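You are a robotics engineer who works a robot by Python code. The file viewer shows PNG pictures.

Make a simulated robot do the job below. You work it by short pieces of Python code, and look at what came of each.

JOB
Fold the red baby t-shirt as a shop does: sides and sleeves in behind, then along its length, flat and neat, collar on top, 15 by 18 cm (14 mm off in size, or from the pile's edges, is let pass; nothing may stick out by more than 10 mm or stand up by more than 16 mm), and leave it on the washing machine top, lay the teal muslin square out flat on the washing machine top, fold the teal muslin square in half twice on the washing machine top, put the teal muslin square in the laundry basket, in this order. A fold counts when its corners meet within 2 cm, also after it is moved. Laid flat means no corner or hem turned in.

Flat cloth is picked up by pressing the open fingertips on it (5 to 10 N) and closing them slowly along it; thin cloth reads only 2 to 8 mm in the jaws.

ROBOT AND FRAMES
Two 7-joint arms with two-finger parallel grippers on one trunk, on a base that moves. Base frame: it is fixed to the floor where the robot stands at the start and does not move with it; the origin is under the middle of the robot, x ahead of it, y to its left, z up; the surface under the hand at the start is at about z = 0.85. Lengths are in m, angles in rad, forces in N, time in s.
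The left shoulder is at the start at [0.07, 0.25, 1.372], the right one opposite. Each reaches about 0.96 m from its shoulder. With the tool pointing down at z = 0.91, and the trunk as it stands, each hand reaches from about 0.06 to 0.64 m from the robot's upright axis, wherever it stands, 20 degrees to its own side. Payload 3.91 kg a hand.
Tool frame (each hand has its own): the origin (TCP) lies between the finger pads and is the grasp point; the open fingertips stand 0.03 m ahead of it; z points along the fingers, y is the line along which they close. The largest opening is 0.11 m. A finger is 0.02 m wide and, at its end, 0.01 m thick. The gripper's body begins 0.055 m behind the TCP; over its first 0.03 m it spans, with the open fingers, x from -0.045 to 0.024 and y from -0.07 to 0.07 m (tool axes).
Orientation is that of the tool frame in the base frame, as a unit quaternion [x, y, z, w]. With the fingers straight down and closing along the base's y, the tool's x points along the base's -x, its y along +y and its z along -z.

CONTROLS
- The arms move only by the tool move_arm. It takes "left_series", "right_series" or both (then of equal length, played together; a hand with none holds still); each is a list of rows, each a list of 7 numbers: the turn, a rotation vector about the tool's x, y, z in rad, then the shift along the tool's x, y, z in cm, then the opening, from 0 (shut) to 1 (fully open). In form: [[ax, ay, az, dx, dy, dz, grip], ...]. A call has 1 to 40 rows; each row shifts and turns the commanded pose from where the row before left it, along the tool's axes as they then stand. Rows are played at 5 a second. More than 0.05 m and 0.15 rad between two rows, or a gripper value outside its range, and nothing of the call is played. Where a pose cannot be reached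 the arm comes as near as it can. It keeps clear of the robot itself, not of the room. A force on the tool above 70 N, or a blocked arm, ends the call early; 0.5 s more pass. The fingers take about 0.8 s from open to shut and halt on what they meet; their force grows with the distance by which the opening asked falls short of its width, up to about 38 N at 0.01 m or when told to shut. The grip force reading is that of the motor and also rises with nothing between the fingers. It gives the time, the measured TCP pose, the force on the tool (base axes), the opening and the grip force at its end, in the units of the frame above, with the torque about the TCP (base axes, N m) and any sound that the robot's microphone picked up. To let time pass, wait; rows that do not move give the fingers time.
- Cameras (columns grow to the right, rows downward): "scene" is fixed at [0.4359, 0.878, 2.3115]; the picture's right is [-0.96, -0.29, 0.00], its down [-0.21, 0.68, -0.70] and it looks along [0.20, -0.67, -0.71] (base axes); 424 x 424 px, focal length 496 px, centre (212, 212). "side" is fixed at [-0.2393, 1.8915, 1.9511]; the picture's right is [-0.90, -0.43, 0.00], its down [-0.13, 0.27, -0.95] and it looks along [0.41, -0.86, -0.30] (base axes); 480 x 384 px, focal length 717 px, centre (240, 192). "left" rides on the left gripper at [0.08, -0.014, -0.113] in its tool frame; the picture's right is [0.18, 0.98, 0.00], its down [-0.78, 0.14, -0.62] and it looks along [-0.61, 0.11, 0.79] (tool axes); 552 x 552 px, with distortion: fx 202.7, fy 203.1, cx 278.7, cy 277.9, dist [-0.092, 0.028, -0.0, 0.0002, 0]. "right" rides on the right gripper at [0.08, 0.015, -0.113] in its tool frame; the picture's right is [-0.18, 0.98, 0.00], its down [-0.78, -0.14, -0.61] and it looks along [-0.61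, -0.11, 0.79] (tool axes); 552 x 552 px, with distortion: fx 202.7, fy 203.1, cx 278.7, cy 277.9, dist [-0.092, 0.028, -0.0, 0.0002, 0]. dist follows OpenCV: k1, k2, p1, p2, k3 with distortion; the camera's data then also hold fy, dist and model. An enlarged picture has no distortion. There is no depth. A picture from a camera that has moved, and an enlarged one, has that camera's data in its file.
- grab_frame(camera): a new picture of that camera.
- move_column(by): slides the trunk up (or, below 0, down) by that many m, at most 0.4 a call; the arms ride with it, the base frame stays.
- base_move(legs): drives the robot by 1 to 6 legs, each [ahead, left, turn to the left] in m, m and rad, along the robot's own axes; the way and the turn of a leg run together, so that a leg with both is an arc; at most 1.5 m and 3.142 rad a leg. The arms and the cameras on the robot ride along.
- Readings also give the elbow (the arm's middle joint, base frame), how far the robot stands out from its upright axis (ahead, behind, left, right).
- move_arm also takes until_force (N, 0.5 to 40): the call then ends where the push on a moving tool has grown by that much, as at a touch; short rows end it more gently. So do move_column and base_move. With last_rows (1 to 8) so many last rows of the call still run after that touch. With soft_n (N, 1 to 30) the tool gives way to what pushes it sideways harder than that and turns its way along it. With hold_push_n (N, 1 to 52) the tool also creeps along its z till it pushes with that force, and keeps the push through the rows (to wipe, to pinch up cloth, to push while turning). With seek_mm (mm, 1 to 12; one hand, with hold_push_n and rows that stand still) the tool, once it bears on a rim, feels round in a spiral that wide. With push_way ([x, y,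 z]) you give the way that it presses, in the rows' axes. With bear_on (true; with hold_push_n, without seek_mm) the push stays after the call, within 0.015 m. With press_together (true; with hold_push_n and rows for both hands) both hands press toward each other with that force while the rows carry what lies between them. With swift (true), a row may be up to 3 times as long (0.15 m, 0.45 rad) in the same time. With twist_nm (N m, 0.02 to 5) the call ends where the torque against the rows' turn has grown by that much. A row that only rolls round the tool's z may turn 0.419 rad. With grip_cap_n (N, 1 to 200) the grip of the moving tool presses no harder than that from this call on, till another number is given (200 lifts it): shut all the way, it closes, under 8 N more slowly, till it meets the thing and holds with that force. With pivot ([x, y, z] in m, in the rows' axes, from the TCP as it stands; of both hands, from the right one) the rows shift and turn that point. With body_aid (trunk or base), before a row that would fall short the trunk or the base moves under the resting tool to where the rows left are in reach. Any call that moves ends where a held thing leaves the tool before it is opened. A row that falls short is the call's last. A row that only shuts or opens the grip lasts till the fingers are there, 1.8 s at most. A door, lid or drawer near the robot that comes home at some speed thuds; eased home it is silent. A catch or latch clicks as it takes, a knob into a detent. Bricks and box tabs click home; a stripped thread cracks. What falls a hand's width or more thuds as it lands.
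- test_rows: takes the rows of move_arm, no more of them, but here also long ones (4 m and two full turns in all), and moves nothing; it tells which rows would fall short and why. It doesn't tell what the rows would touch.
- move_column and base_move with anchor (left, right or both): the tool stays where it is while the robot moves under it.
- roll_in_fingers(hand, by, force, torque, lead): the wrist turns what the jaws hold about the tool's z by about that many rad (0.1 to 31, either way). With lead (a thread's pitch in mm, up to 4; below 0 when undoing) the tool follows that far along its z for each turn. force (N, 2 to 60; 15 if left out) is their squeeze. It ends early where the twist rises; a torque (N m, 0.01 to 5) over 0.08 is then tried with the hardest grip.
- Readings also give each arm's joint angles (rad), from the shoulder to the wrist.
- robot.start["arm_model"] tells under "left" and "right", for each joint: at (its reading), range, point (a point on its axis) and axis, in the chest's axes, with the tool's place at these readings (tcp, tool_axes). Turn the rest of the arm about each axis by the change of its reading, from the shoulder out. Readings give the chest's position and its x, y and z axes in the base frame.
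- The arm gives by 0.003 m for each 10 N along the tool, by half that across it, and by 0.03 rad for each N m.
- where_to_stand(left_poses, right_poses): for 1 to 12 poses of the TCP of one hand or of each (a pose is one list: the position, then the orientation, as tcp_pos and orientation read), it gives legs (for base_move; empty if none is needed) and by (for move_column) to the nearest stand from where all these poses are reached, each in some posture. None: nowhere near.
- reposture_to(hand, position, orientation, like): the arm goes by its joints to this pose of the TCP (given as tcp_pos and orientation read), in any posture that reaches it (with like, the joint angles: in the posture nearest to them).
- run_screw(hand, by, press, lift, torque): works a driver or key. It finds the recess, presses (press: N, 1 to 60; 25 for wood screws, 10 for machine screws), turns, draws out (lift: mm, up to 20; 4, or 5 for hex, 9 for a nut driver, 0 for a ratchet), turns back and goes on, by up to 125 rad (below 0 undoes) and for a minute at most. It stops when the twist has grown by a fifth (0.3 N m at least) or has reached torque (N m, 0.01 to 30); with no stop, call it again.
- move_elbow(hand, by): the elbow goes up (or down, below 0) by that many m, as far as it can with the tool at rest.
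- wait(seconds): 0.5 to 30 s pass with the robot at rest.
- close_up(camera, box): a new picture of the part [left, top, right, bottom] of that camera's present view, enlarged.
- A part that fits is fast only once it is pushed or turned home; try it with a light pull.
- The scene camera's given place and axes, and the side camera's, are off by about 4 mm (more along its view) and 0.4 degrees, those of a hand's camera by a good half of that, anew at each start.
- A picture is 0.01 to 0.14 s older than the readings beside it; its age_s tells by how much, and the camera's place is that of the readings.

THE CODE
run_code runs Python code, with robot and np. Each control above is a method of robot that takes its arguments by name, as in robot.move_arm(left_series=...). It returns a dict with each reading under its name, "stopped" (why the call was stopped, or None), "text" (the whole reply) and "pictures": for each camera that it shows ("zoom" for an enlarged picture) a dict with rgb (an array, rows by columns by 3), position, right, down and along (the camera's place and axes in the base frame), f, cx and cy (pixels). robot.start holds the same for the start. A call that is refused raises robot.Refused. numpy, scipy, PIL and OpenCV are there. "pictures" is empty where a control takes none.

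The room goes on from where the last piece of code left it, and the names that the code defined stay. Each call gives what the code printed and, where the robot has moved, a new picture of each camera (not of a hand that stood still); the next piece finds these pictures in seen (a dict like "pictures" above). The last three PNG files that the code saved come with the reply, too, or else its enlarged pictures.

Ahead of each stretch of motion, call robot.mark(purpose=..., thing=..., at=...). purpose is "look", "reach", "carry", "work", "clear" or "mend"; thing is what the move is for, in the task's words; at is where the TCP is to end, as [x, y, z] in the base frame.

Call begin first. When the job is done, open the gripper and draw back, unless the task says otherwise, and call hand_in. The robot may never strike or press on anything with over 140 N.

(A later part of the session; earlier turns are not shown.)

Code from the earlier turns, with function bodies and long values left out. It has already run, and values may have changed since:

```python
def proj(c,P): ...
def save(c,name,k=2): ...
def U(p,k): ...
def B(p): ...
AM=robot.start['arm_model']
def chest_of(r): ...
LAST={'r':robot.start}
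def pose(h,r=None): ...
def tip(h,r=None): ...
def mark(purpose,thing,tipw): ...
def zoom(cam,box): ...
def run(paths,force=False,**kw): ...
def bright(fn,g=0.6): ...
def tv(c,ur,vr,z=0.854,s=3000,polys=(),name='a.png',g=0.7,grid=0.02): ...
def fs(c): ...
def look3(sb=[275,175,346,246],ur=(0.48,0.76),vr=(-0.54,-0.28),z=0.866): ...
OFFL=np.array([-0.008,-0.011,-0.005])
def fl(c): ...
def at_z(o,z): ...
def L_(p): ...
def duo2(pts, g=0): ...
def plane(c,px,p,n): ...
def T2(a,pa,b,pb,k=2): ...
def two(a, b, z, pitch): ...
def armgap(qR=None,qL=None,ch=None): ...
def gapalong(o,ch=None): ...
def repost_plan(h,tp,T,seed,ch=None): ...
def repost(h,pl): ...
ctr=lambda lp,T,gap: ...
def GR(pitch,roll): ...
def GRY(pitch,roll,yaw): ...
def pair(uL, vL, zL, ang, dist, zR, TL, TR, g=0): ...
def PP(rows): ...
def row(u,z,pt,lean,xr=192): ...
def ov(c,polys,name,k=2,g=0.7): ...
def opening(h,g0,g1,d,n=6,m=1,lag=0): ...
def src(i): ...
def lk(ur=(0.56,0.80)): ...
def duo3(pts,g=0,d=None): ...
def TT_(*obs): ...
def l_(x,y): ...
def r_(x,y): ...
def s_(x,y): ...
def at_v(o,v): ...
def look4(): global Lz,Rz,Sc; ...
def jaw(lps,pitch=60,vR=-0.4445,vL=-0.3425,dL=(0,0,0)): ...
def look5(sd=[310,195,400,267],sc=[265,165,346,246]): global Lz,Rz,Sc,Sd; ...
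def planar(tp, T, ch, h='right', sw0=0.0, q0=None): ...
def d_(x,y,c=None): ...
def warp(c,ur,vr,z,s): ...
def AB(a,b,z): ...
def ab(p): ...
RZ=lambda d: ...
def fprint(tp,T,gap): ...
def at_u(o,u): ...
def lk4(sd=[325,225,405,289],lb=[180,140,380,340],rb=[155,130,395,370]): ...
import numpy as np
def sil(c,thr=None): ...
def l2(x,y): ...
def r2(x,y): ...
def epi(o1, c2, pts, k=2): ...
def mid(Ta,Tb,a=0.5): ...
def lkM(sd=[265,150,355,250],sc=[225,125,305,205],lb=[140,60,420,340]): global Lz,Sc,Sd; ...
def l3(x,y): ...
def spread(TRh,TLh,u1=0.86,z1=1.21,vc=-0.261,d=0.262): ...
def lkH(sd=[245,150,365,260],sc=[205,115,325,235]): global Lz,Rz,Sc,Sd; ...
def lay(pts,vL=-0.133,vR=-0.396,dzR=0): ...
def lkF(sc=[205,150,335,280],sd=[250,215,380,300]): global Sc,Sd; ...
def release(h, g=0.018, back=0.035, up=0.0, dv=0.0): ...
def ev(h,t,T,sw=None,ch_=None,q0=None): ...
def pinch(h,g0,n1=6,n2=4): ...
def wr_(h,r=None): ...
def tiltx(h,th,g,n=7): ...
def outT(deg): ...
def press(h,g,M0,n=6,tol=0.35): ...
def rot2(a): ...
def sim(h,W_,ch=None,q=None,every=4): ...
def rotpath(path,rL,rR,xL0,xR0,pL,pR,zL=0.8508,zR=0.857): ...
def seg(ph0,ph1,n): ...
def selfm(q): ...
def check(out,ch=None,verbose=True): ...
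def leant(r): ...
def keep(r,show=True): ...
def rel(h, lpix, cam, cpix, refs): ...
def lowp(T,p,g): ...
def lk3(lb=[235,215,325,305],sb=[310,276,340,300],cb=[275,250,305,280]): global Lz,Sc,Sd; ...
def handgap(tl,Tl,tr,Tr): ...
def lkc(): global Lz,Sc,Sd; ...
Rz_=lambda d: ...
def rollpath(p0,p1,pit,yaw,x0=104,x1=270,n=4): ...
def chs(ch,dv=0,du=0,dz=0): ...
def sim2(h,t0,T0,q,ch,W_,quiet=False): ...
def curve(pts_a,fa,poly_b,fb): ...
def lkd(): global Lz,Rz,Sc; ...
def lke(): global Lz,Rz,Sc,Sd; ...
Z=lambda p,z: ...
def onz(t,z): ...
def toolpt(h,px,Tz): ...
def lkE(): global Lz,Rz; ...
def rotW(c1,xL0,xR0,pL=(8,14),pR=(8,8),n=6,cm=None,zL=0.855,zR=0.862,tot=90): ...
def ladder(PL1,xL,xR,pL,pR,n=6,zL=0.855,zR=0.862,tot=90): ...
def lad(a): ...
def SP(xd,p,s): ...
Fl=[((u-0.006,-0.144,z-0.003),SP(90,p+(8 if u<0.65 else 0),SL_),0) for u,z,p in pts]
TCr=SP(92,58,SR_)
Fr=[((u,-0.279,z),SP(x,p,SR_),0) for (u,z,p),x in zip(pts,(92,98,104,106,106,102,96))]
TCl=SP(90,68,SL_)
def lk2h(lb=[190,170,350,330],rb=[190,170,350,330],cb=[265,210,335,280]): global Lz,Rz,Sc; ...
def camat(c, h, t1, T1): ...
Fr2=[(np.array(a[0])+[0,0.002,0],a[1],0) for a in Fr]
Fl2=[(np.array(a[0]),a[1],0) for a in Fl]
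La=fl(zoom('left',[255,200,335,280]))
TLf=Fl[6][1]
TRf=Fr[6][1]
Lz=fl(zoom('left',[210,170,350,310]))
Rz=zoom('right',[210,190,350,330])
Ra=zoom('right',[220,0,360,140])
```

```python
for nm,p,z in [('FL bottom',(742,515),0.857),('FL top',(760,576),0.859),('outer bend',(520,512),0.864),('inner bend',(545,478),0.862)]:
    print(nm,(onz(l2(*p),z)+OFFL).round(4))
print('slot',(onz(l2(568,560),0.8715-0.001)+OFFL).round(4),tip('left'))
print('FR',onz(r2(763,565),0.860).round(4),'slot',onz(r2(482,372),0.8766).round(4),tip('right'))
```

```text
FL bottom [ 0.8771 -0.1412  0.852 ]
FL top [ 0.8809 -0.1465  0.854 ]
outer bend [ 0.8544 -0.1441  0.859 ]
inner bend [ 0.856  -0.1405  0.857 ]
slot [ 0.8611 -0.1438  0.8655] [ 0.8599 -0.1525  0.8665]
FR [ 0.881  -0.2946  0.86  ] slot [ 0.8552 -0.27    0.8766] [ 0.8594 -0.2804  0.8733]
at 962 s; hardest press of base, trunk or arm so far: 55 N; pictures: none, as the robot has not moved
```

```python
mark('clear','teal muslin square',(0.880,-0.215,0.91))
P={}
for h,T in [('left',TLf),('right',TRf)]:
    t=tip(h);t[1]={'left':-0.1535,'right':-0.280}[h]
    P[h]=[(t+[0.008,0,0.000],T,0.016),(t+[0.017,0,0.003],T,0.032),(t+[0.022,0,0.018],mid(T,(Fl if h=='left' else Fr)[5][1],0.3),0.032),(t+[0.022,0,0.045],mid(T,(Fl if h=='left' else Fr)[5][1],0.7),0.032)]
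r=run(P,step=0.008,hold=1)
Lz=fl(zoom('left',[200,160,360,320]));save(Lz,'a.png',2);bright('a.png',0.5)
Rz=zoom('right',[100,30,360,290]);save(Rz,'b.png',2);bright('b.png',0.5)
```

```text
chk left 11 err 0.0000 marg [1.82 0.23 2.31 0.76 2.66 0.23 1.71] end sw 0.05 {'basket': 0.04}
 chk right 11 err 0.0000 marg [1.8  0.23 2.52 0.85 2.64 0.19 1.32] end sw -0.11 {}
t 965.2 stopped None stand [ 0.2101 -0.2248  0.0236  1.3686]
  left tip [ 0.8805 -0.1515  0.9094] z [-0.03 -0.11 -0.99] x [-0.    0.99 -0.11] F [ 0.6  0.5 -0.3] gap 0.0325 gf 0.1
     q [ 0.66 -0.15 -0.24  1.12  0.15 -1.78 -1.27] elb [ 0.53  -0.03   1.069] sw 0.03 {'basket': 0.047}
  right tip [ 0.8798 -0.2813  0.9175] z [-0.08  0.29 -0.95] x [-0.16  0.94  0.3 ] F [-0.4  0.8  0.3] gap 0.0322 gf 0.0
     q [ 0.64 -0.17 -0.04  1.16  0.2  -1.83  1.61] elb [ 0.532 -0.397  1.064] sw -0.12 {'wall': 0.08}
at 965 s; hardest press of base, trunk or arm so far: 55 N; pictures: scene, right, left, side, a.png, b.png
```

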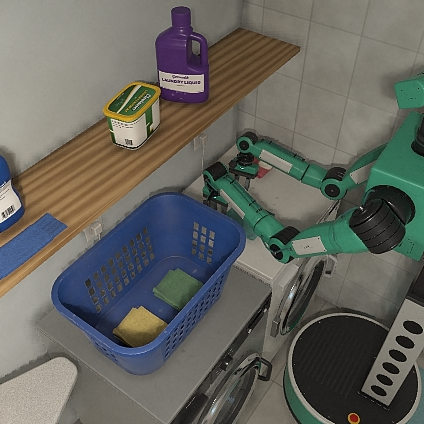

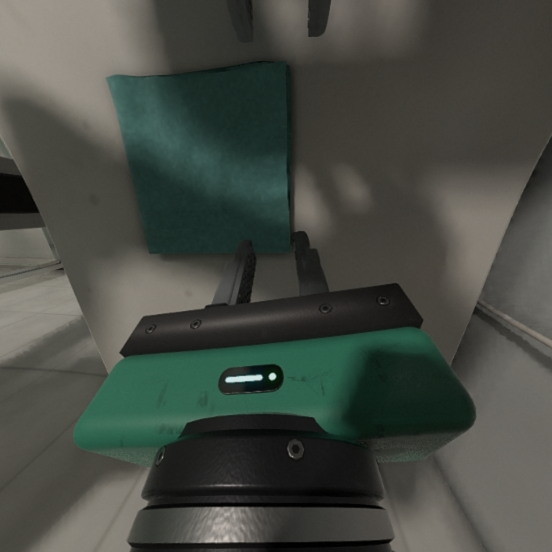

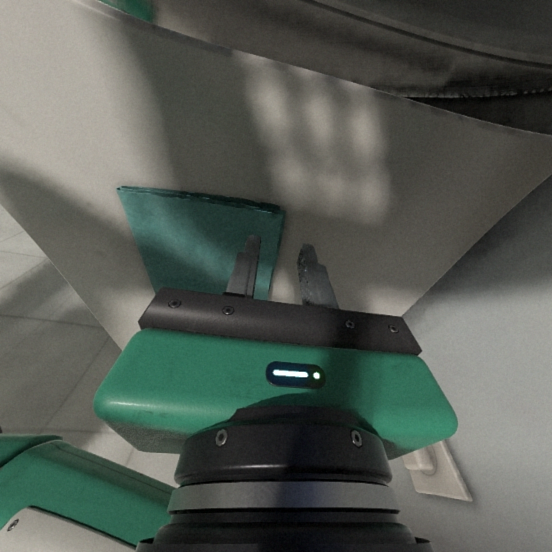

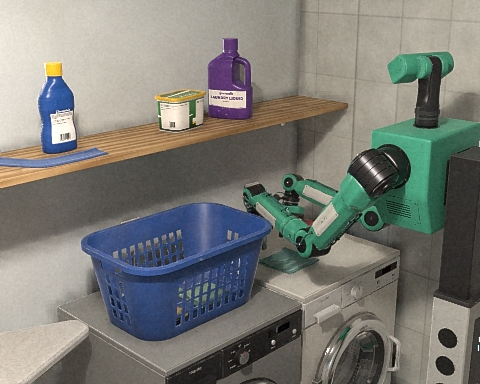

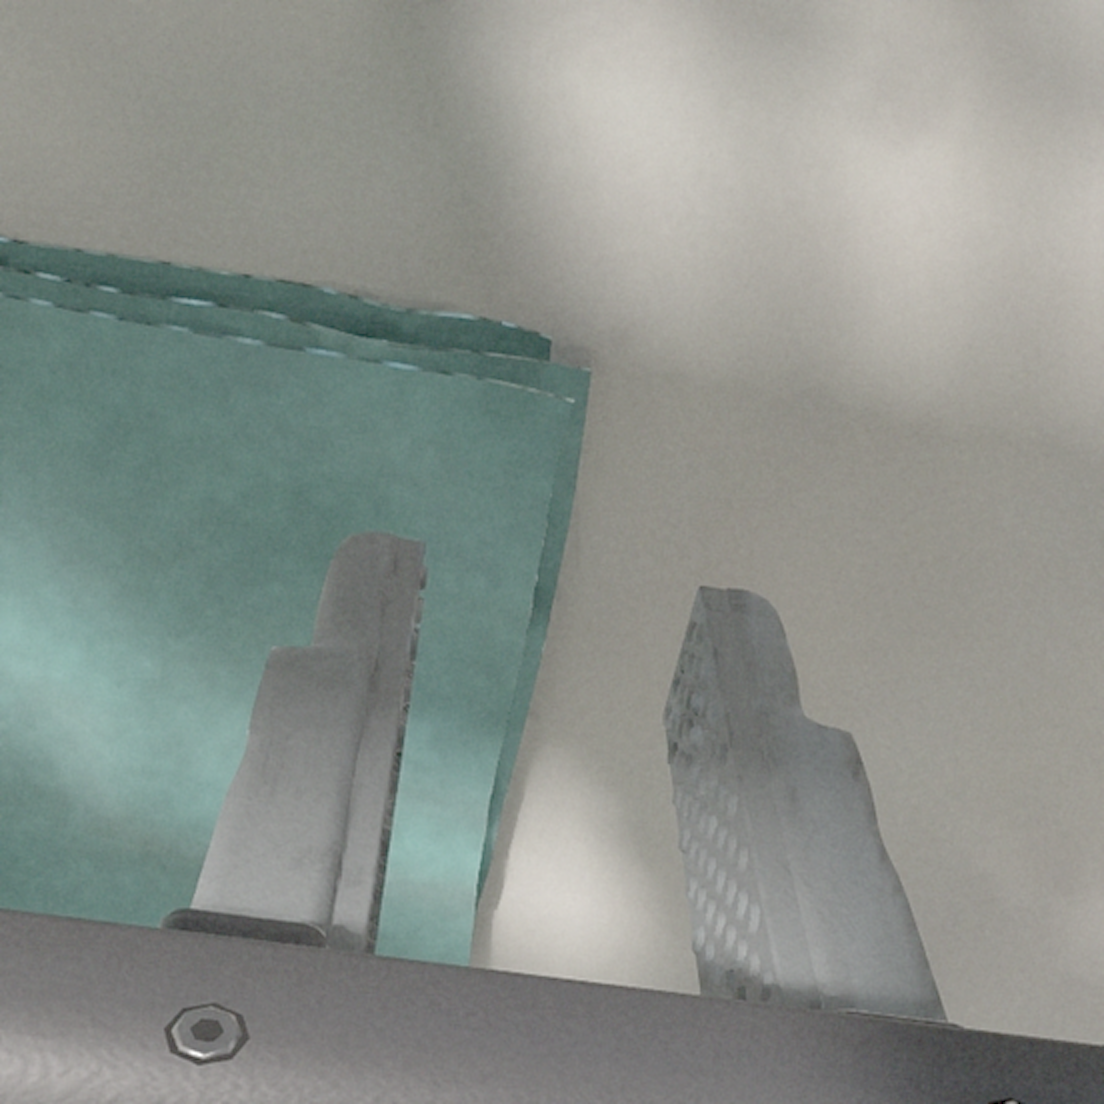

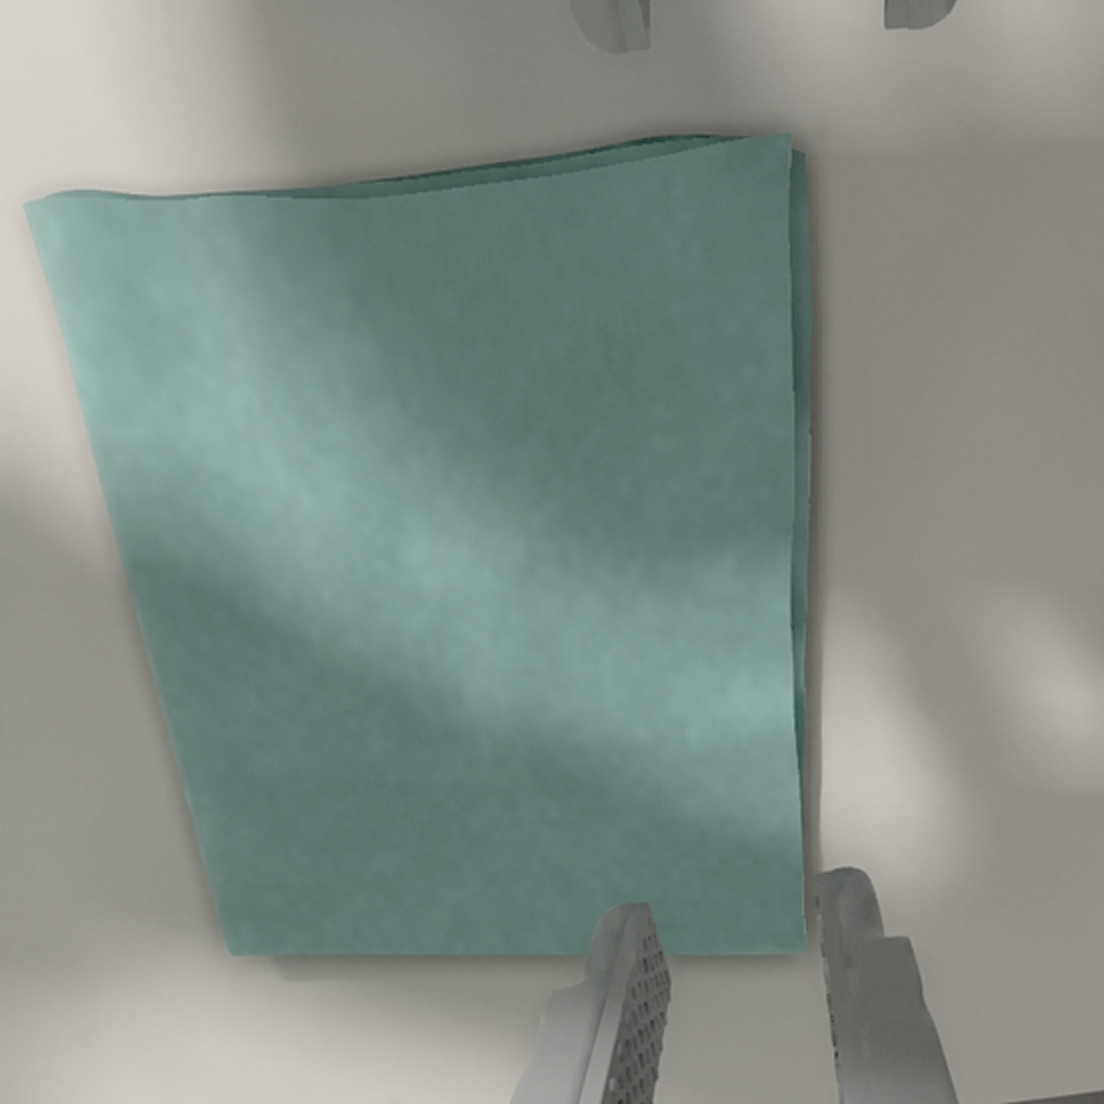

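```python
La=fl(zoom('left',[245,185,305,245]));save(La,'a.png',2);bright('a.png',0.45)
Ra=zoom('right',[245,40,305,100]);save(Ra,'b.png',2);bright('b.png',0.45)
d=zoom('side',[250,235,320,285]);save(d,'c.png',2);bright('c.png',0.6)
print([ (nm,onz(r2(*p),0.862).round(4)) for nm,p in [('NL',(24,203)),('FL',(792,133)),('FR',(806,952)),('NR',(232,955))]])
```

```text
[('NL', array([ 0.7141, -0.135 ,  0.862 ])), ('FL', array([ 0.882 , -0.1305,  0.862 ])), ('FR', array([ 0.889 , -0.2982,  0.862 ])), ('NR', array([ 0.7208, -0.3031,  0.862 ]))]
at 965 s; hardest press of base, trunk or arm so far: 55 N; pictures: a.png, b.png, c.png
```

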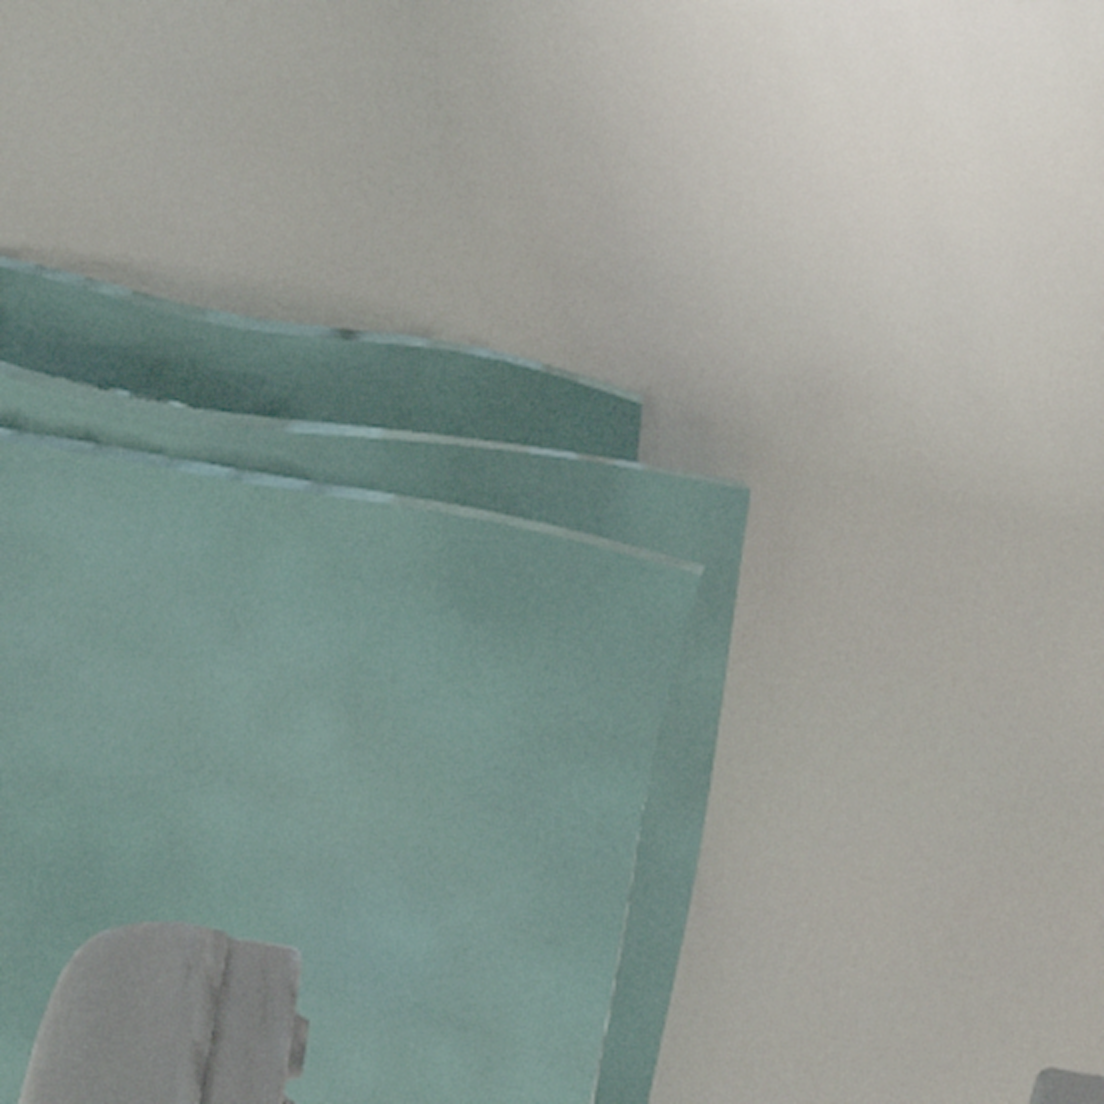

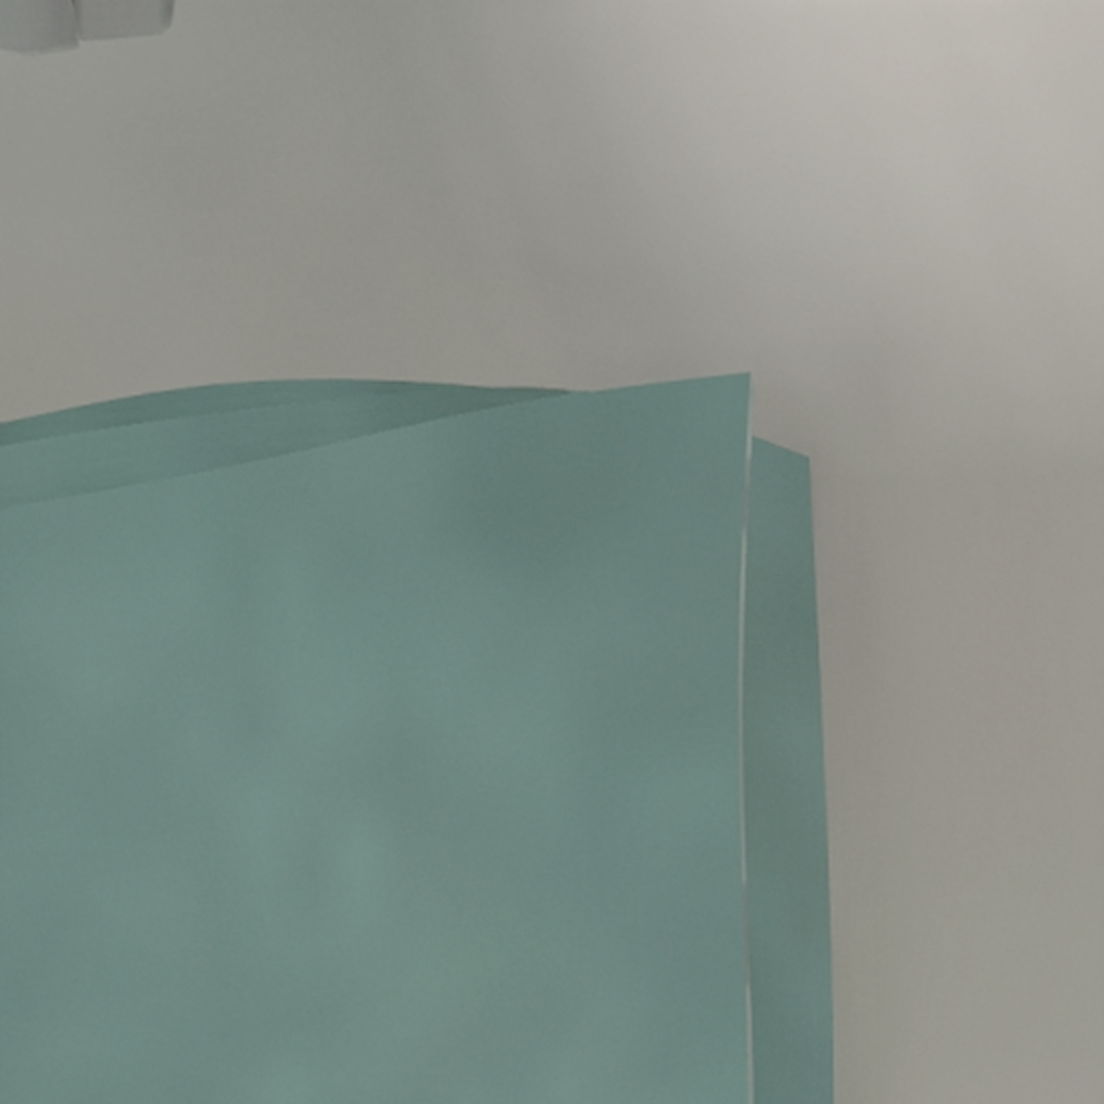

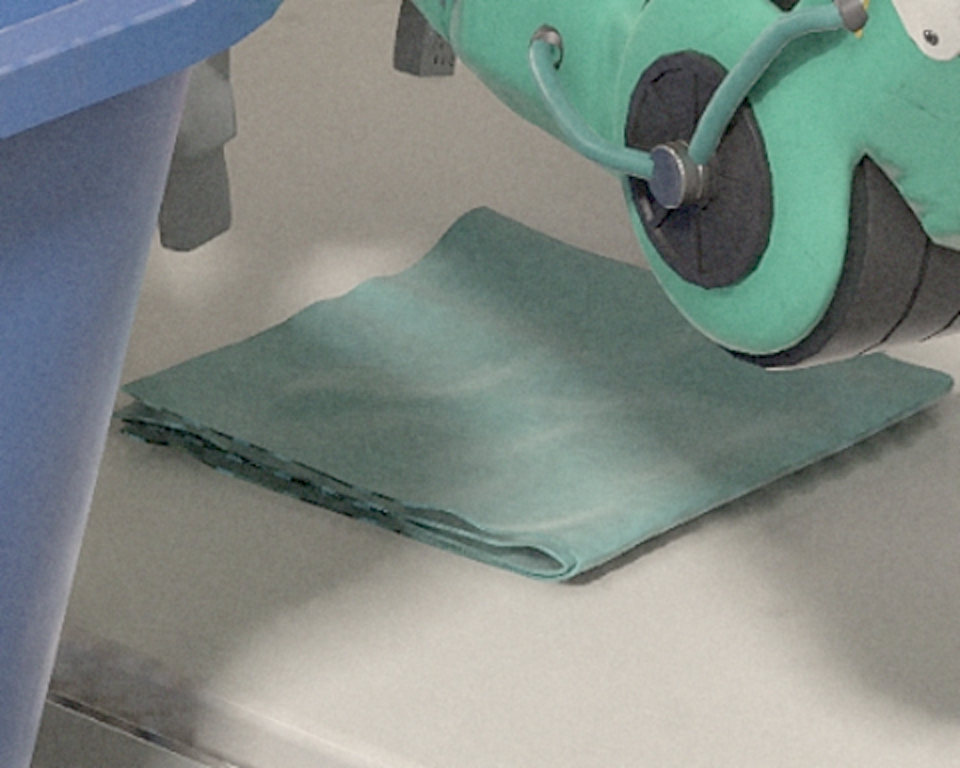

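```python
c=zoom('scene',[40,180,260,400]);save(c,'a.png',2);Sb=fs(c)
d=zoom('side',[60,185,300,377]);save(d,'b.png',2);Db=fs(d)
d2=zoom('side',[252,252,282,274]);save(d2,'c.png',2);bright('c.png',0.5)
```

```text
at 965 s; hardest press of base, trunk or arm so far: 55 N; pictures: a.png, b.png, c.png
```

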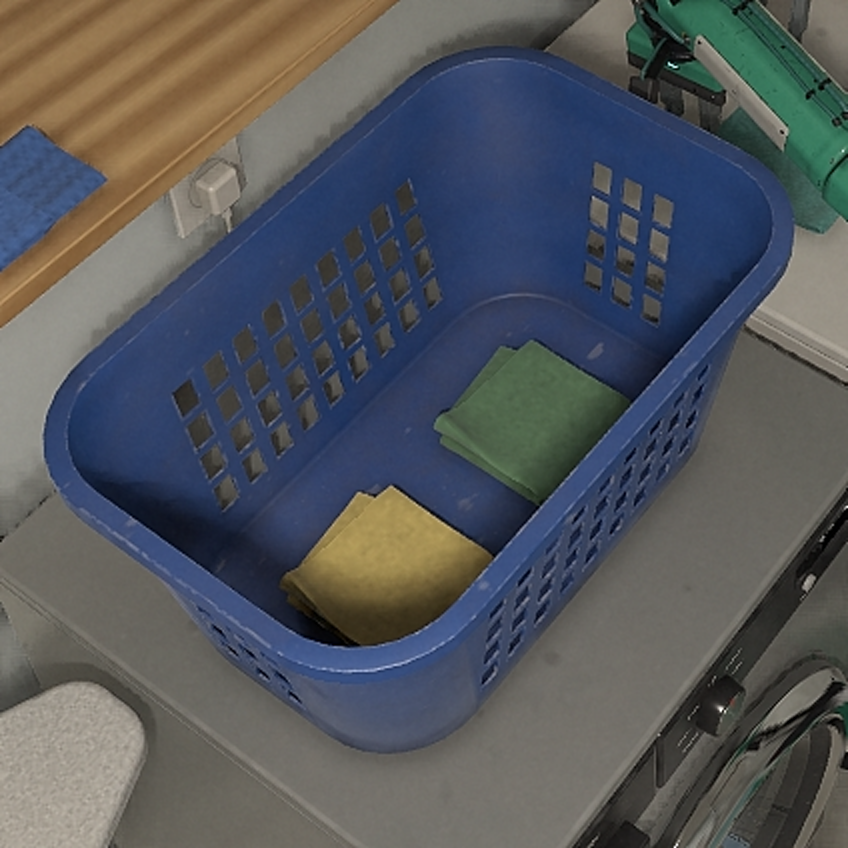

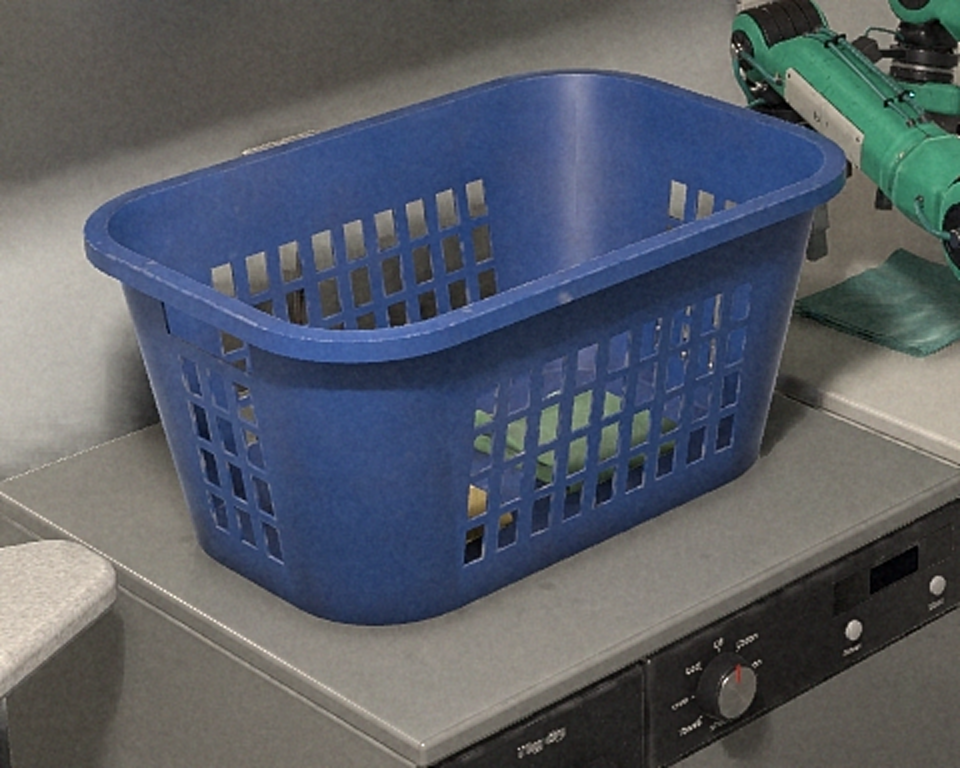

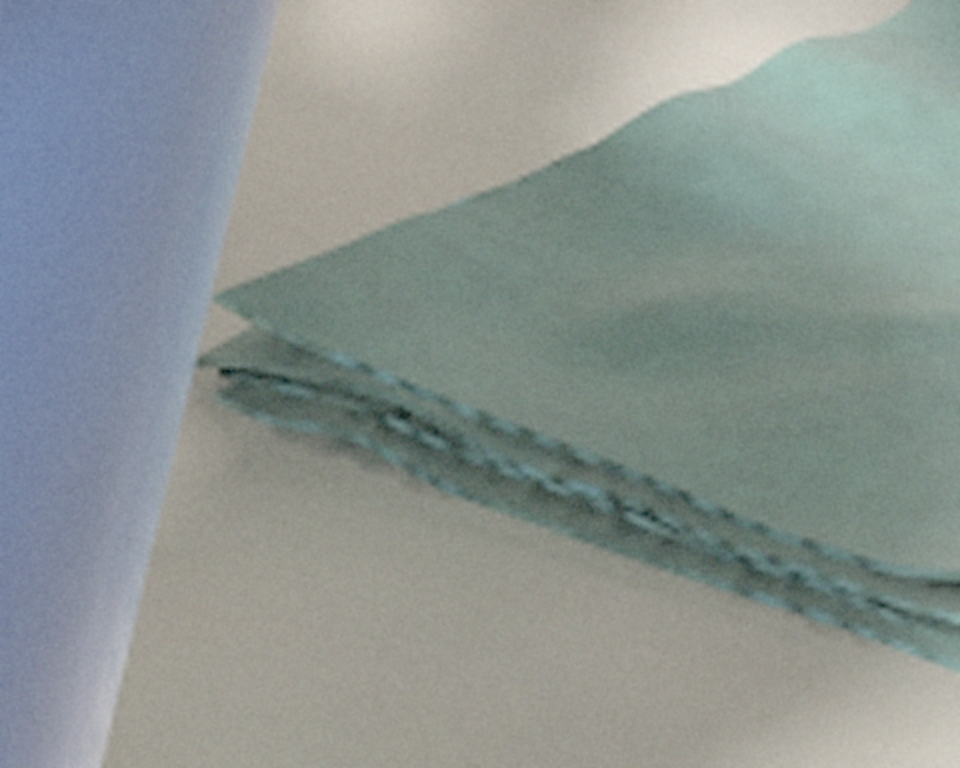

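```python
sb=lambda x,y:(Sb,*U((x,y),2));db=lambda x,y:(Db,*U((x,y),2))
print('green top corner',TT_(sb(447,413),db(475,412)))
print('green low corner',TT_(sb(440,441),db(476,440)))
print('rim mark',TT_(sb(483,585),db(565,297)))
print('dryer back-left corner',TT_(sb(0,540),db(0,483)))
tv(Sb,(0.56,1.10),(-0.02,0.66),z=1.12,s=1400,name='a.png')
tv(Sb,(0.56,1.10),(-0.02,0.66),z=0.90,s=1400,name='b.png')
tv(Db,(0.56,1.10),(-0.02,0.66),z=1.12,s=1400,name='c.png')
```

```text
green top corner (array([0.8718, 0.2777, 0.8895]), array([4., 4.]))
green low corner (array([0.8646, 0.2906, 0.8693]), array([1.4, 1.4]))
rim mark (array([0.6024, 0.4669, 1.1314]), array([35.5, 35.5]))
dryer back-left corner (array([1.1308, 0.5894, 0.8412]), array([3.3, 3.3]))
at 965 s; hardest press of base, trunk or arm so far: 55 N; pictures: a.png, b.png, c.png
```

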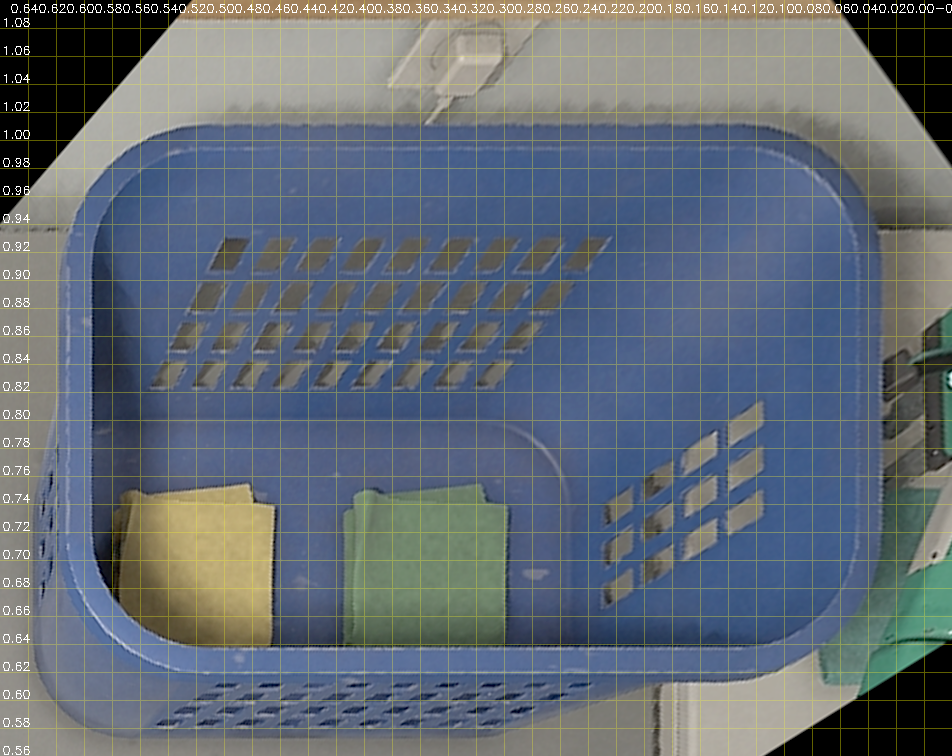

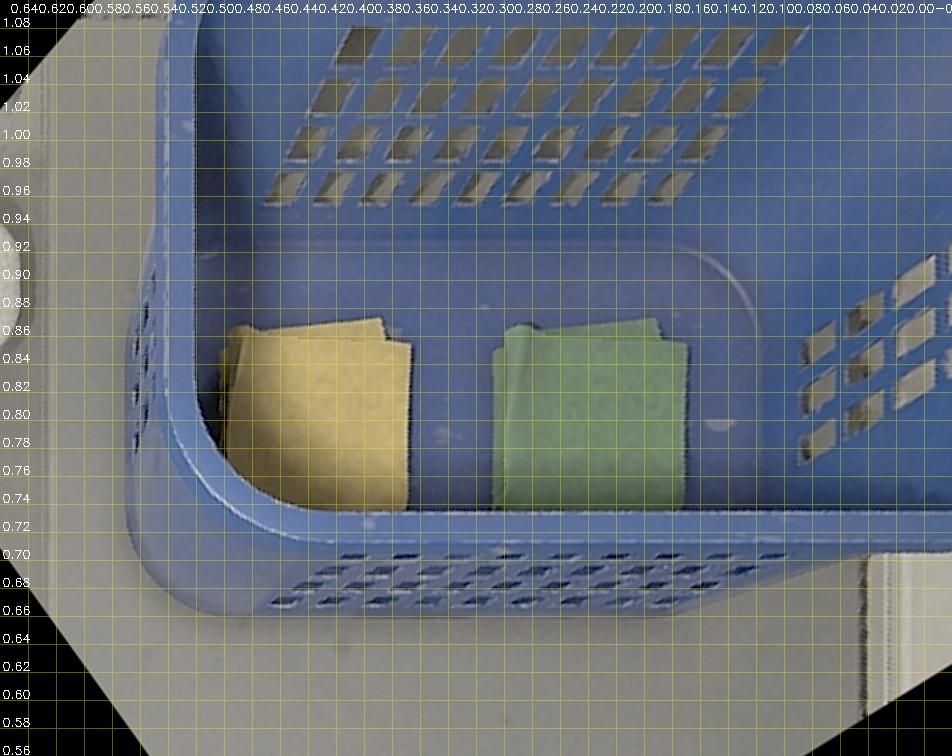

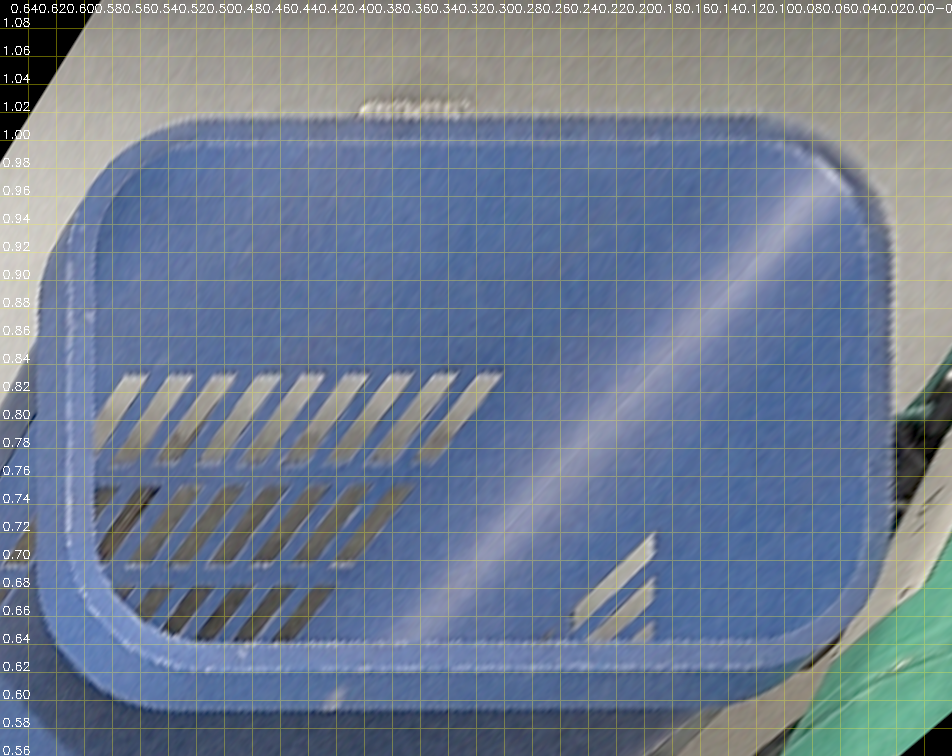

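```python
ch=chest_of(LAST['r']);print(ch[0],[AM[h]['range'] for h in ('left','right')])
ql=np.array(LAST['r']['left_joint angles']);qr=np.array(LAST['r']['right_joint angles'])
def turnpath(P0,P1,z,x0,s0,s1,n=6):
    return [(np.array((*(np.array(P0)+(np.array(P1)-np.array(P0))*a),z)),SP(x0+90*a,0,s0+(s1-s0)*a),0.09) for a in np.linspace(0,1,n+1)]
for h,q,P0,P1,z in [('left',ql,(0.797,-0.205),(0.603,-0.226),0.857),('right',qr,(0.803,-0.194),(0.609,-0.215),0.863)]:
  for dz in (0,0.13):
    for s0,s1 in [(-5,-25)]:
        print(h,dz,s0,s1)
        w=turnpath(P0,P1,z,90,s0,s1);c2=chs(ch,dz=dz)
        sim2(h,tip(h),pose(h)[1],q,ch,[(*a,c2) for a in w])
```

```text
[ 0.2137 -0.2231  1.3686] [[[-1.15192, 2.96706], [-0.40143, 2.56563], [-2.56563, 2.56563], [0.03491, 2.51327], [-2.86234, 2.86234], [-2.00713, 2.00713], [-3.00197, 3.00197]], [[-1.15192, 2.96706], [-0.40143, 2.56563], [-2.56563, 2.56563], [0.03491, 2.51327], [-2.86234, 2.86234], [-2.00713, 2.00713], [-3.00197, 3.00197]]]
left 0 -5 -25
l [ 0.797 -0.205  0.857] e0.0000 [ 0.43 -0.2  -0.35  1.3   0.06 -1.74 -1.18] mg 0.20@1 sw -0.03 self 0.00 {'basket': 0.057}
l [ 0.765 -0.208  0.857] e0.0000 [ 0.31 -0.23 -0.3   1.45 -0.   -1.74 -0.98] mg 0.17@1 sw -0.14 self -0.09 {}
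l [ 0.732 -0.212  0.857] e0.0000 [ 0.17 -0.28 -0.27  1.6  -0.08 -1.69 -0.78] mg 0.12@1 sw -0.26 self -0.16 {}
l [ 0.7   -0.216  0.857] e0.0000 [ 0.02 -0.34 -0.26  1.73 -0.18 -1.61 -0.59] mg 0.07@1 sw -0.39 self -0.22 {}
l [ 0.668 -0.219  0.857] e0.0000 [-0.13 -0.39 -0.29  1.84 -0.3  -1.5  -0.38] mg 0.01@1 sw -0.53 self -0.27 {}
l [ 0.635 -0.222  0.857] e0.0000 [-0.27 -0.39 -0.37  1.91 -0.43 -1.38 -0.1 ] mg 0.01@1 sw -0.61 self -0.27 {}
l [ 0.603 -0.226  0.857] e0.0000 [-0.4  -0.39 -0.46  1.94 -0.61 -1.28  0.23] mg 0.01@1 sw -0.71 self -0.27 {}
left 0.13 -5 -25
l [ 0.797 -0.205  0.857] e0.0000 [ 0.44 -0.2  -0.34  0.93  0.05 -1.38 -1.21] mg 0.20@1 sw -0.04 self 0.01 {'basket': 0.054}
l [ 0.765 -0.208  0.857] e0.0000 [ 0.3  -0.22 -0.28  1.11  0.01 -1.39 -1.  ] mg 0.18@1 sw -0.15 self -0.07 {}
l [ 0.732 -0.212  0.857] e0.0000 [ 0.16 -0.25 -0.23  1.27 -0.06 -1.35 -0.8 ] mg 0.15@1 sw -0.27 self -0.13 {}
l [ 0.7   -0.216  0.857] e0.0000 [ 0.02 -0.3  -0.2   1.41 -0.15 -1.27 -0.6 ] mg 0.10@1 sw -0.42 self -0.18 {}
l [ 0.668 -0.219  0.857] e0.0000 [-0.13 -0.37 -0.17  1.52 -0.27 -1.16 -0.4 ] mg 0.03@1 sw -0.59 self -0.25 {}
l [ 0.635 -0.222  0.857] e0.0000 [-0.26 -0.39 -0.22  1.58 -0.4  -1.03 -0.1 ] mg 0.01@1 sw -0.71 self -0.27 {}
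l [ 0.603 -0.226  0.857] e0.0000 [-0.36 -0.39 -0.3   1.61 -0.6  -0.95  0.29] mg 0.01@1 sw -0.81 self -0.27 {}
right 0 -5 -25
r [ 0.803 -0.194  0.863] e0.0000 [ 0.47 -0.31 -0.33  1.19 -0.19 -1.77  2.  ] mg 0.09@1 sw -0.12 self -0.09 {}
r [ 0.771 -0.198  0.863] e0.0000 [ 0.4  -0.26 -0.46  1.32 -0.18 -1.82  1.81] mg 0.10@1 sw -0.04 self -0.09 {}
r [ 0.738 -0.201  0.863] e0.0000 [ 0.33 -0.19 -0.59  1.45 -0.18 -1.85  1.64] mg 0.16@5 sw 0.04 self -0.06 {}
r [ 0.706 -0.205  0.863] e0.0000 [ 0.27 -0.1  -0.72  1.59 -0.16 -1.84  1.48] mg 0.16@5 sw 0.12 self -0.01 {}
r [ 0.674 -0.208  0.863] e0.0000 [ 0.23 -0.   -0.84  1.72 -0.15 -1.81  1.34] mg 0.17@5 sw 0.20 self 0.05 {}
r [ 0.641 -0.212  0.863] e0.0000 [ 0.19  0.11 -0.95  1.85 -0.14 -1.74  1.2 ] mg 0.22@5 sw 0.27 self 0.16 {'wall': 0.054}
r [ 0.609 -0.215  0.863] e0.0000 [ 0.17  0.23 -1.05  1.97 -0.13 -1.64  1.08] mg 0.29@5 sw 0.35 self 0.27 {'wall': 0.008}
right 0.13 -5 -25
r [ 0.803 -0.194  0.863] e0.0000 [ 0.51 -0.31 -0.3   0.79 -0.2  -1.41  2.05] mg 0.09@1 sw -0.14 self -0.07 {}
r [ 0.771 -0.198  0.863] e0.0000 [ 0.4  -0.28 -0.41  0.95 -0.21 -1.47  1.85] mg 0.10@1 sw -0.09 self -0.09 {}
r [ 0.738 -0.201  0.863] e0.0000 [ 0.3  -0.22 -0.54  1.11 -0.23 -1.5   1.67] mg 0.14@1 sw -0.03 self -0.09 {}
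r [ 0.706 -0.205  0.863] e0.0000 [ 0.21 -0.14 -0.66  1.26 -0.24 -1.49  1.5 ] mg 0.21@1 sw 0.03 self -0.06 {}
r [ 0.674 -0.208  0.863] e0.0000 [ 0.14 -0.04 -0.78  1.4  -0.24 -1.46  1.35] mg 0.29@1 sw 0.10 self 0.01 {}
r [ 0.641 -0.212  0.863] e0.0000 [ 0.09  0.07 -0.89  1.53 -0.24 -1.39  1.21] mg 0.39@1 sw 0.16 self 0.11 {}
r [ 0.609 -0.215  0.863] e0.0000 [ 0.05  0.18 -0.99  1.64 -0.24 -1.29  1.08] mg 0.51@1 sw 0.24 self 0.23 {'wall': 0.024}
at 965 s; hardest press of base, trunk or arm so far: 55 N; pictures: none, as the robot has not moved
```

```python
P0=(0.805,-0.197);P1=(0.612,-0.215)
for x0,s0,s1 in [(90,12,-12),(90,12,-18),(80,12,-15),(95,10,-15)]:
    print(x0,s0,s1)
    w=turnpath(P0,P1,0.863,x0,s0,s1,n=4)
    w2=[(np.array((0.60,-0.23,0.91)),SP(x0+75,8,-8),0.07),(np.array((0.56,-0.27,0.91)),SP(110,42,10),0.05),(np.array((0.535,-0.2855,0.8635)),TCr,0.048)]
    sim2('right',tip('right'),pose('right')[1],qr,ch,w+w2)
wl=[((0.80,-0.125,0.94),SP(90,12,-7),0.04),((0.68,-0.10,0.95),SP(90,35,-6),0.05),((0.56,-0.095,0.92),SP(90,58,-5),0.057),((0.505,-0.095,0.875),TCl,0.057)]
sim2('left',tip('left'),pose('left')[1],ql,ch,wl+[((0.535,-0.148,0.850),TCl,0.057)])
print(handgap(wl[-1][0],TCl,(0.612,-0.215,0.863),SP(180,0,-15)))
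```

```text
90 12 -12
r [ 0.805 -0.197  0.863] e0.0000 [ 0.41 -0.3  -0.17  1.3   0.   -1.7   1.87] mg 0.10@1 sw -0.22 self -0.11 {}
r [ 0.757 -0.202  0.863] e0.0000 [ 0.35 -0.23 -0.35  1.42  0.02 -1.82  1.61] mg 0.11@1 sw -0.10 self -0.10 {}
r [ 0.708 -0.206  0.863] e0.0000 [ 0.28 -0.13 -0.54  1.57  0.03 -1.87  1.37] mg 0.14@5 sw 0.03 self -0.06 {}
r [ 0.66  -0.21   0.863] e0.0000 [ 0.21 -0.01 -0.72  1.74  0.04 -1.86  1.15] mg 0.14@5 sw 0.16 self 0.02 {}
r [ 0.612 -0.215  0.863] e0.0000 [ 0.17  0.14 -0.89  1.91  0.05 -1.78  0.94] mg 0.16@5 sw 0.27 self 0.14 {'wall': 0.041}
r [ 0.6  -0.23  0.91] e0.0000 [ 0.11  0.11 -0.86  2.06 -0.09 -1.9   1.12] mg 0.11@5 sw 0.19 self 0.23 {'wall': 0.043}
r [ 0.56 -0.27  0.91] e0.0000 [-0.42  0.17 -0.66  2.28 -0.4  -1.2   1.84] mg 0.16@5 sw -0.21 self 0.24 {'wall': 0.018}
r [ 0.535 -0.286  0.864] e0.0000 [-0.69  0.2  -0.49  2.11 -0.56 -0.42  2.18] mg 0.25@3 sw -0.51 self 0.32 {'wall': -0.01}
90 12 -18
r [ 0.805 -0.197  0.863] e0.0000 [ 0.41 -0.3  -0.17  1.3   0.   -1.7   1.87] mg 0.10@1 sw -0.22 self -0.11 {}
r [ 0.757 -0.202  0.863] e0.0000 [ 0.35 -0.23 -0.36  1.42 -0.   -1.82  1.62] mg 0.11@1 sw -0.09 self -0.10 {}
r [ 0.708 -0.206  0.863] e0.0000 [ 0.27 -0.13 -0.57  1.57 -0.01 -1.86  1.39] mg 0.15@5 sw 0.05 self -0.05 {}
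r [ 0.66  -0.21   0.863] e0.0000 [ 0.21  0.01 -0.77  1.76 -0.02 -1.83  1.18] mg 0.15@5 sw 0.18 self 0.02 {}
r [ 0.612 -0.215  0.863] e0.0000 [ 0.15  0.18 -0.95  1.94 -0.04 -1.71  0.98] mg 0.20@5 sw 0.29 self 0.16 {'wall': 0.028}
r [ 0.6  -0.23  0.91] e0.0000 [ 0.11  0.12 -0.87  2.06 -0.08 -1.9   1.13] mg 0.11@5 sw 0.20 self 0.24 {'wall': 0.034}
r [ 0.56 -0.27  0.91] e0.0000 [-0.41  0.18 -0.67  2.28 -0.4  -1.21  1.85] mg 0.16@5 sw -0.20 self 0.25 {'wall': 0.016}
r [ 0.535 -0.286  0.864] e0.0000 [-0.68  0.2  -0.49  2.11 -0.57 -0.42  2.2 ] mg 0.25@3 sw -0.51 self 0.32 {'wall': -0.012}
80 12 -15
r [ 0.805 -0.197  0.863] e0.0000 [ 0.38 -0.33 -0.15  1.33 -0.06 -1.68  2.02] mg 0.07@1 sw -0.27 self -0.15 {}
r [ 0.757 -0.202  0.863] e0.0000 [ 0.33 -0.26 -0.32  1.43 -0.04 -1.8   1.75] mg 0.09@1 sw -0.15 self -0.14 {}
r [ 0.708 -0.206  0.863] e0.0000 [ 0.26 -0.16 -0.52  1.57 -0.04 -1.87  1.51] mg 0.14@5 sw -0.01 self -0.09 {}
r [ 0.66  -0.21   0.863] e0.0000 [ 0.19 -0.04 -0.72  1.73 -0.04 -1.86  1.29] mg 0.14@5 sw 0.12 self -0.02 {}
r [ 0.612 -0.215  0.863] e0.0000 [ 0.14  0.12 -0.9   1.91 -0.05 -1.78  1.09] mg 0.16@5 sw 0.23 self 0.11 {'wall': 0.05}
r [ 0.6  -0.23  0.91] e0.0000 [ 0.09  0.08 -0.84  2.04 -0.13 -1.91  1.26] mg 0.09@5 sw 0.14 self 0.20 {'wall': 0.054}
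r [ 0.56 -0.27  0.91] e0.0000 [-0.39  0.2  -0.69  2.28 -0.4  -1.22  1.87] mg 0.15@5 sw -0.17 self 0.21 {'wall': 0.009}
r [ 0.535 -0.286  0.864] e0.0000 [-0.67  0.22 -0.51  2.11 -0.59 -0.44  2.24] mg 0.25@3 sw -0.48 self 0.34 {'wall': -0.02}
95 10 -15
r [ 0.805 -0.197  0.863] e0.0000 [ 0.43 -0.29 -0.21  1.28  0.   -1.72  1.82] mg 0.11@1 sw -0.19 self -0.09 {}
r [ 0.757 -0.202  0.863] e0.0000 [ 0.36 -0.21 -0.39  1.41  0.01 -1.82  1.56] mg 0.13@1 sw -0.06 self -0.08 {}
r [ 0.708 -0.206  0.863] e0.0000 [ 0.28 -0.11 -0.58  1.58  0.02 -1.86  1.32] mg 0.15@5 sw 0.07 self -0.03 {}
r [ 0.66  -0.21   0.863] e0.0000 [ 0.22  0.02 -0.77  1.76  0.03 -1.83  1.1 ] mg 0.15@5 sw 0.20 self 0.04 {}
r [ 0.612 -0.215  0.863] e0.0000 [ 0.17  0.18 -0.93  1.94  0.04 -1.72  0.89] mg 0.20@5 sw 0.31 self 0.17 {'wall': 0.026}
r [ 0.6  -0.23  0.91] e0.0000 [ 0.12  0.13 -0.88  2.06 -0.06 -1.89  1.06] mg 0.12@5 sw 0.22 self 0.25 {'wall': 0.031}
r [ 0.56 -0.27  0.91] e0.0000 [-0.42  0.17 -0.66  2.28 -0.4  -1.2   1.83] mg 0.17@5 sw -0.22 self 0.26 {'wall': 0.018}
r [ 0.535 -0.286  0.864] e0.0000 [-0.69  0.19 -0.48  2.11 -0.54 -0.42  2.17] mg 0.25@3 sw -0.52 self 0.31 {'wall': -0.007}
l [ 0.8   -0.125  0.94 ] e0.0000 [ 0.36 -0.07 -0.3   1.69  0.1  -1.81 -1.27] mg 0.19@5 sw 0.04 self 0.10 {'basket': 0.027}
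l [ 0.68 -0.1   0.95] e0.0000 [-0.11  0.09 -0.41  2.2  -0.09 -1.46 -1.22] mg 0.23@5 sw 0.05 self 0.09 {'basket': 0.02}
l [ 0.56  -0.095  0.92 ] e0.0000 [-0.67  0.17 -0.46  2.27 -0.63 -0.65 -0.96] mg 0.22@3 sw -0.41 self 0.24 {}
l [ 0.505 -0.095  0.875] e0.0002 [-0.86  0.08 -0.36  2.08 -1.55 -0.25 -0.13] mg 0.27@0 sw -1.05 self 0.09 {}
l [ 0.535 -0.148  0.85 ] e0.0000 [-0.75 -0.02 -0.43  1.94 -1.6  -0.28 -0.15] mg 0.32@0 sw -0.97 self 0.10 {}
0.07882028055503251
at 965 s; hardest press of base, trunk or arm so far: 55 N; pictures: none, as the robot has not moved
```

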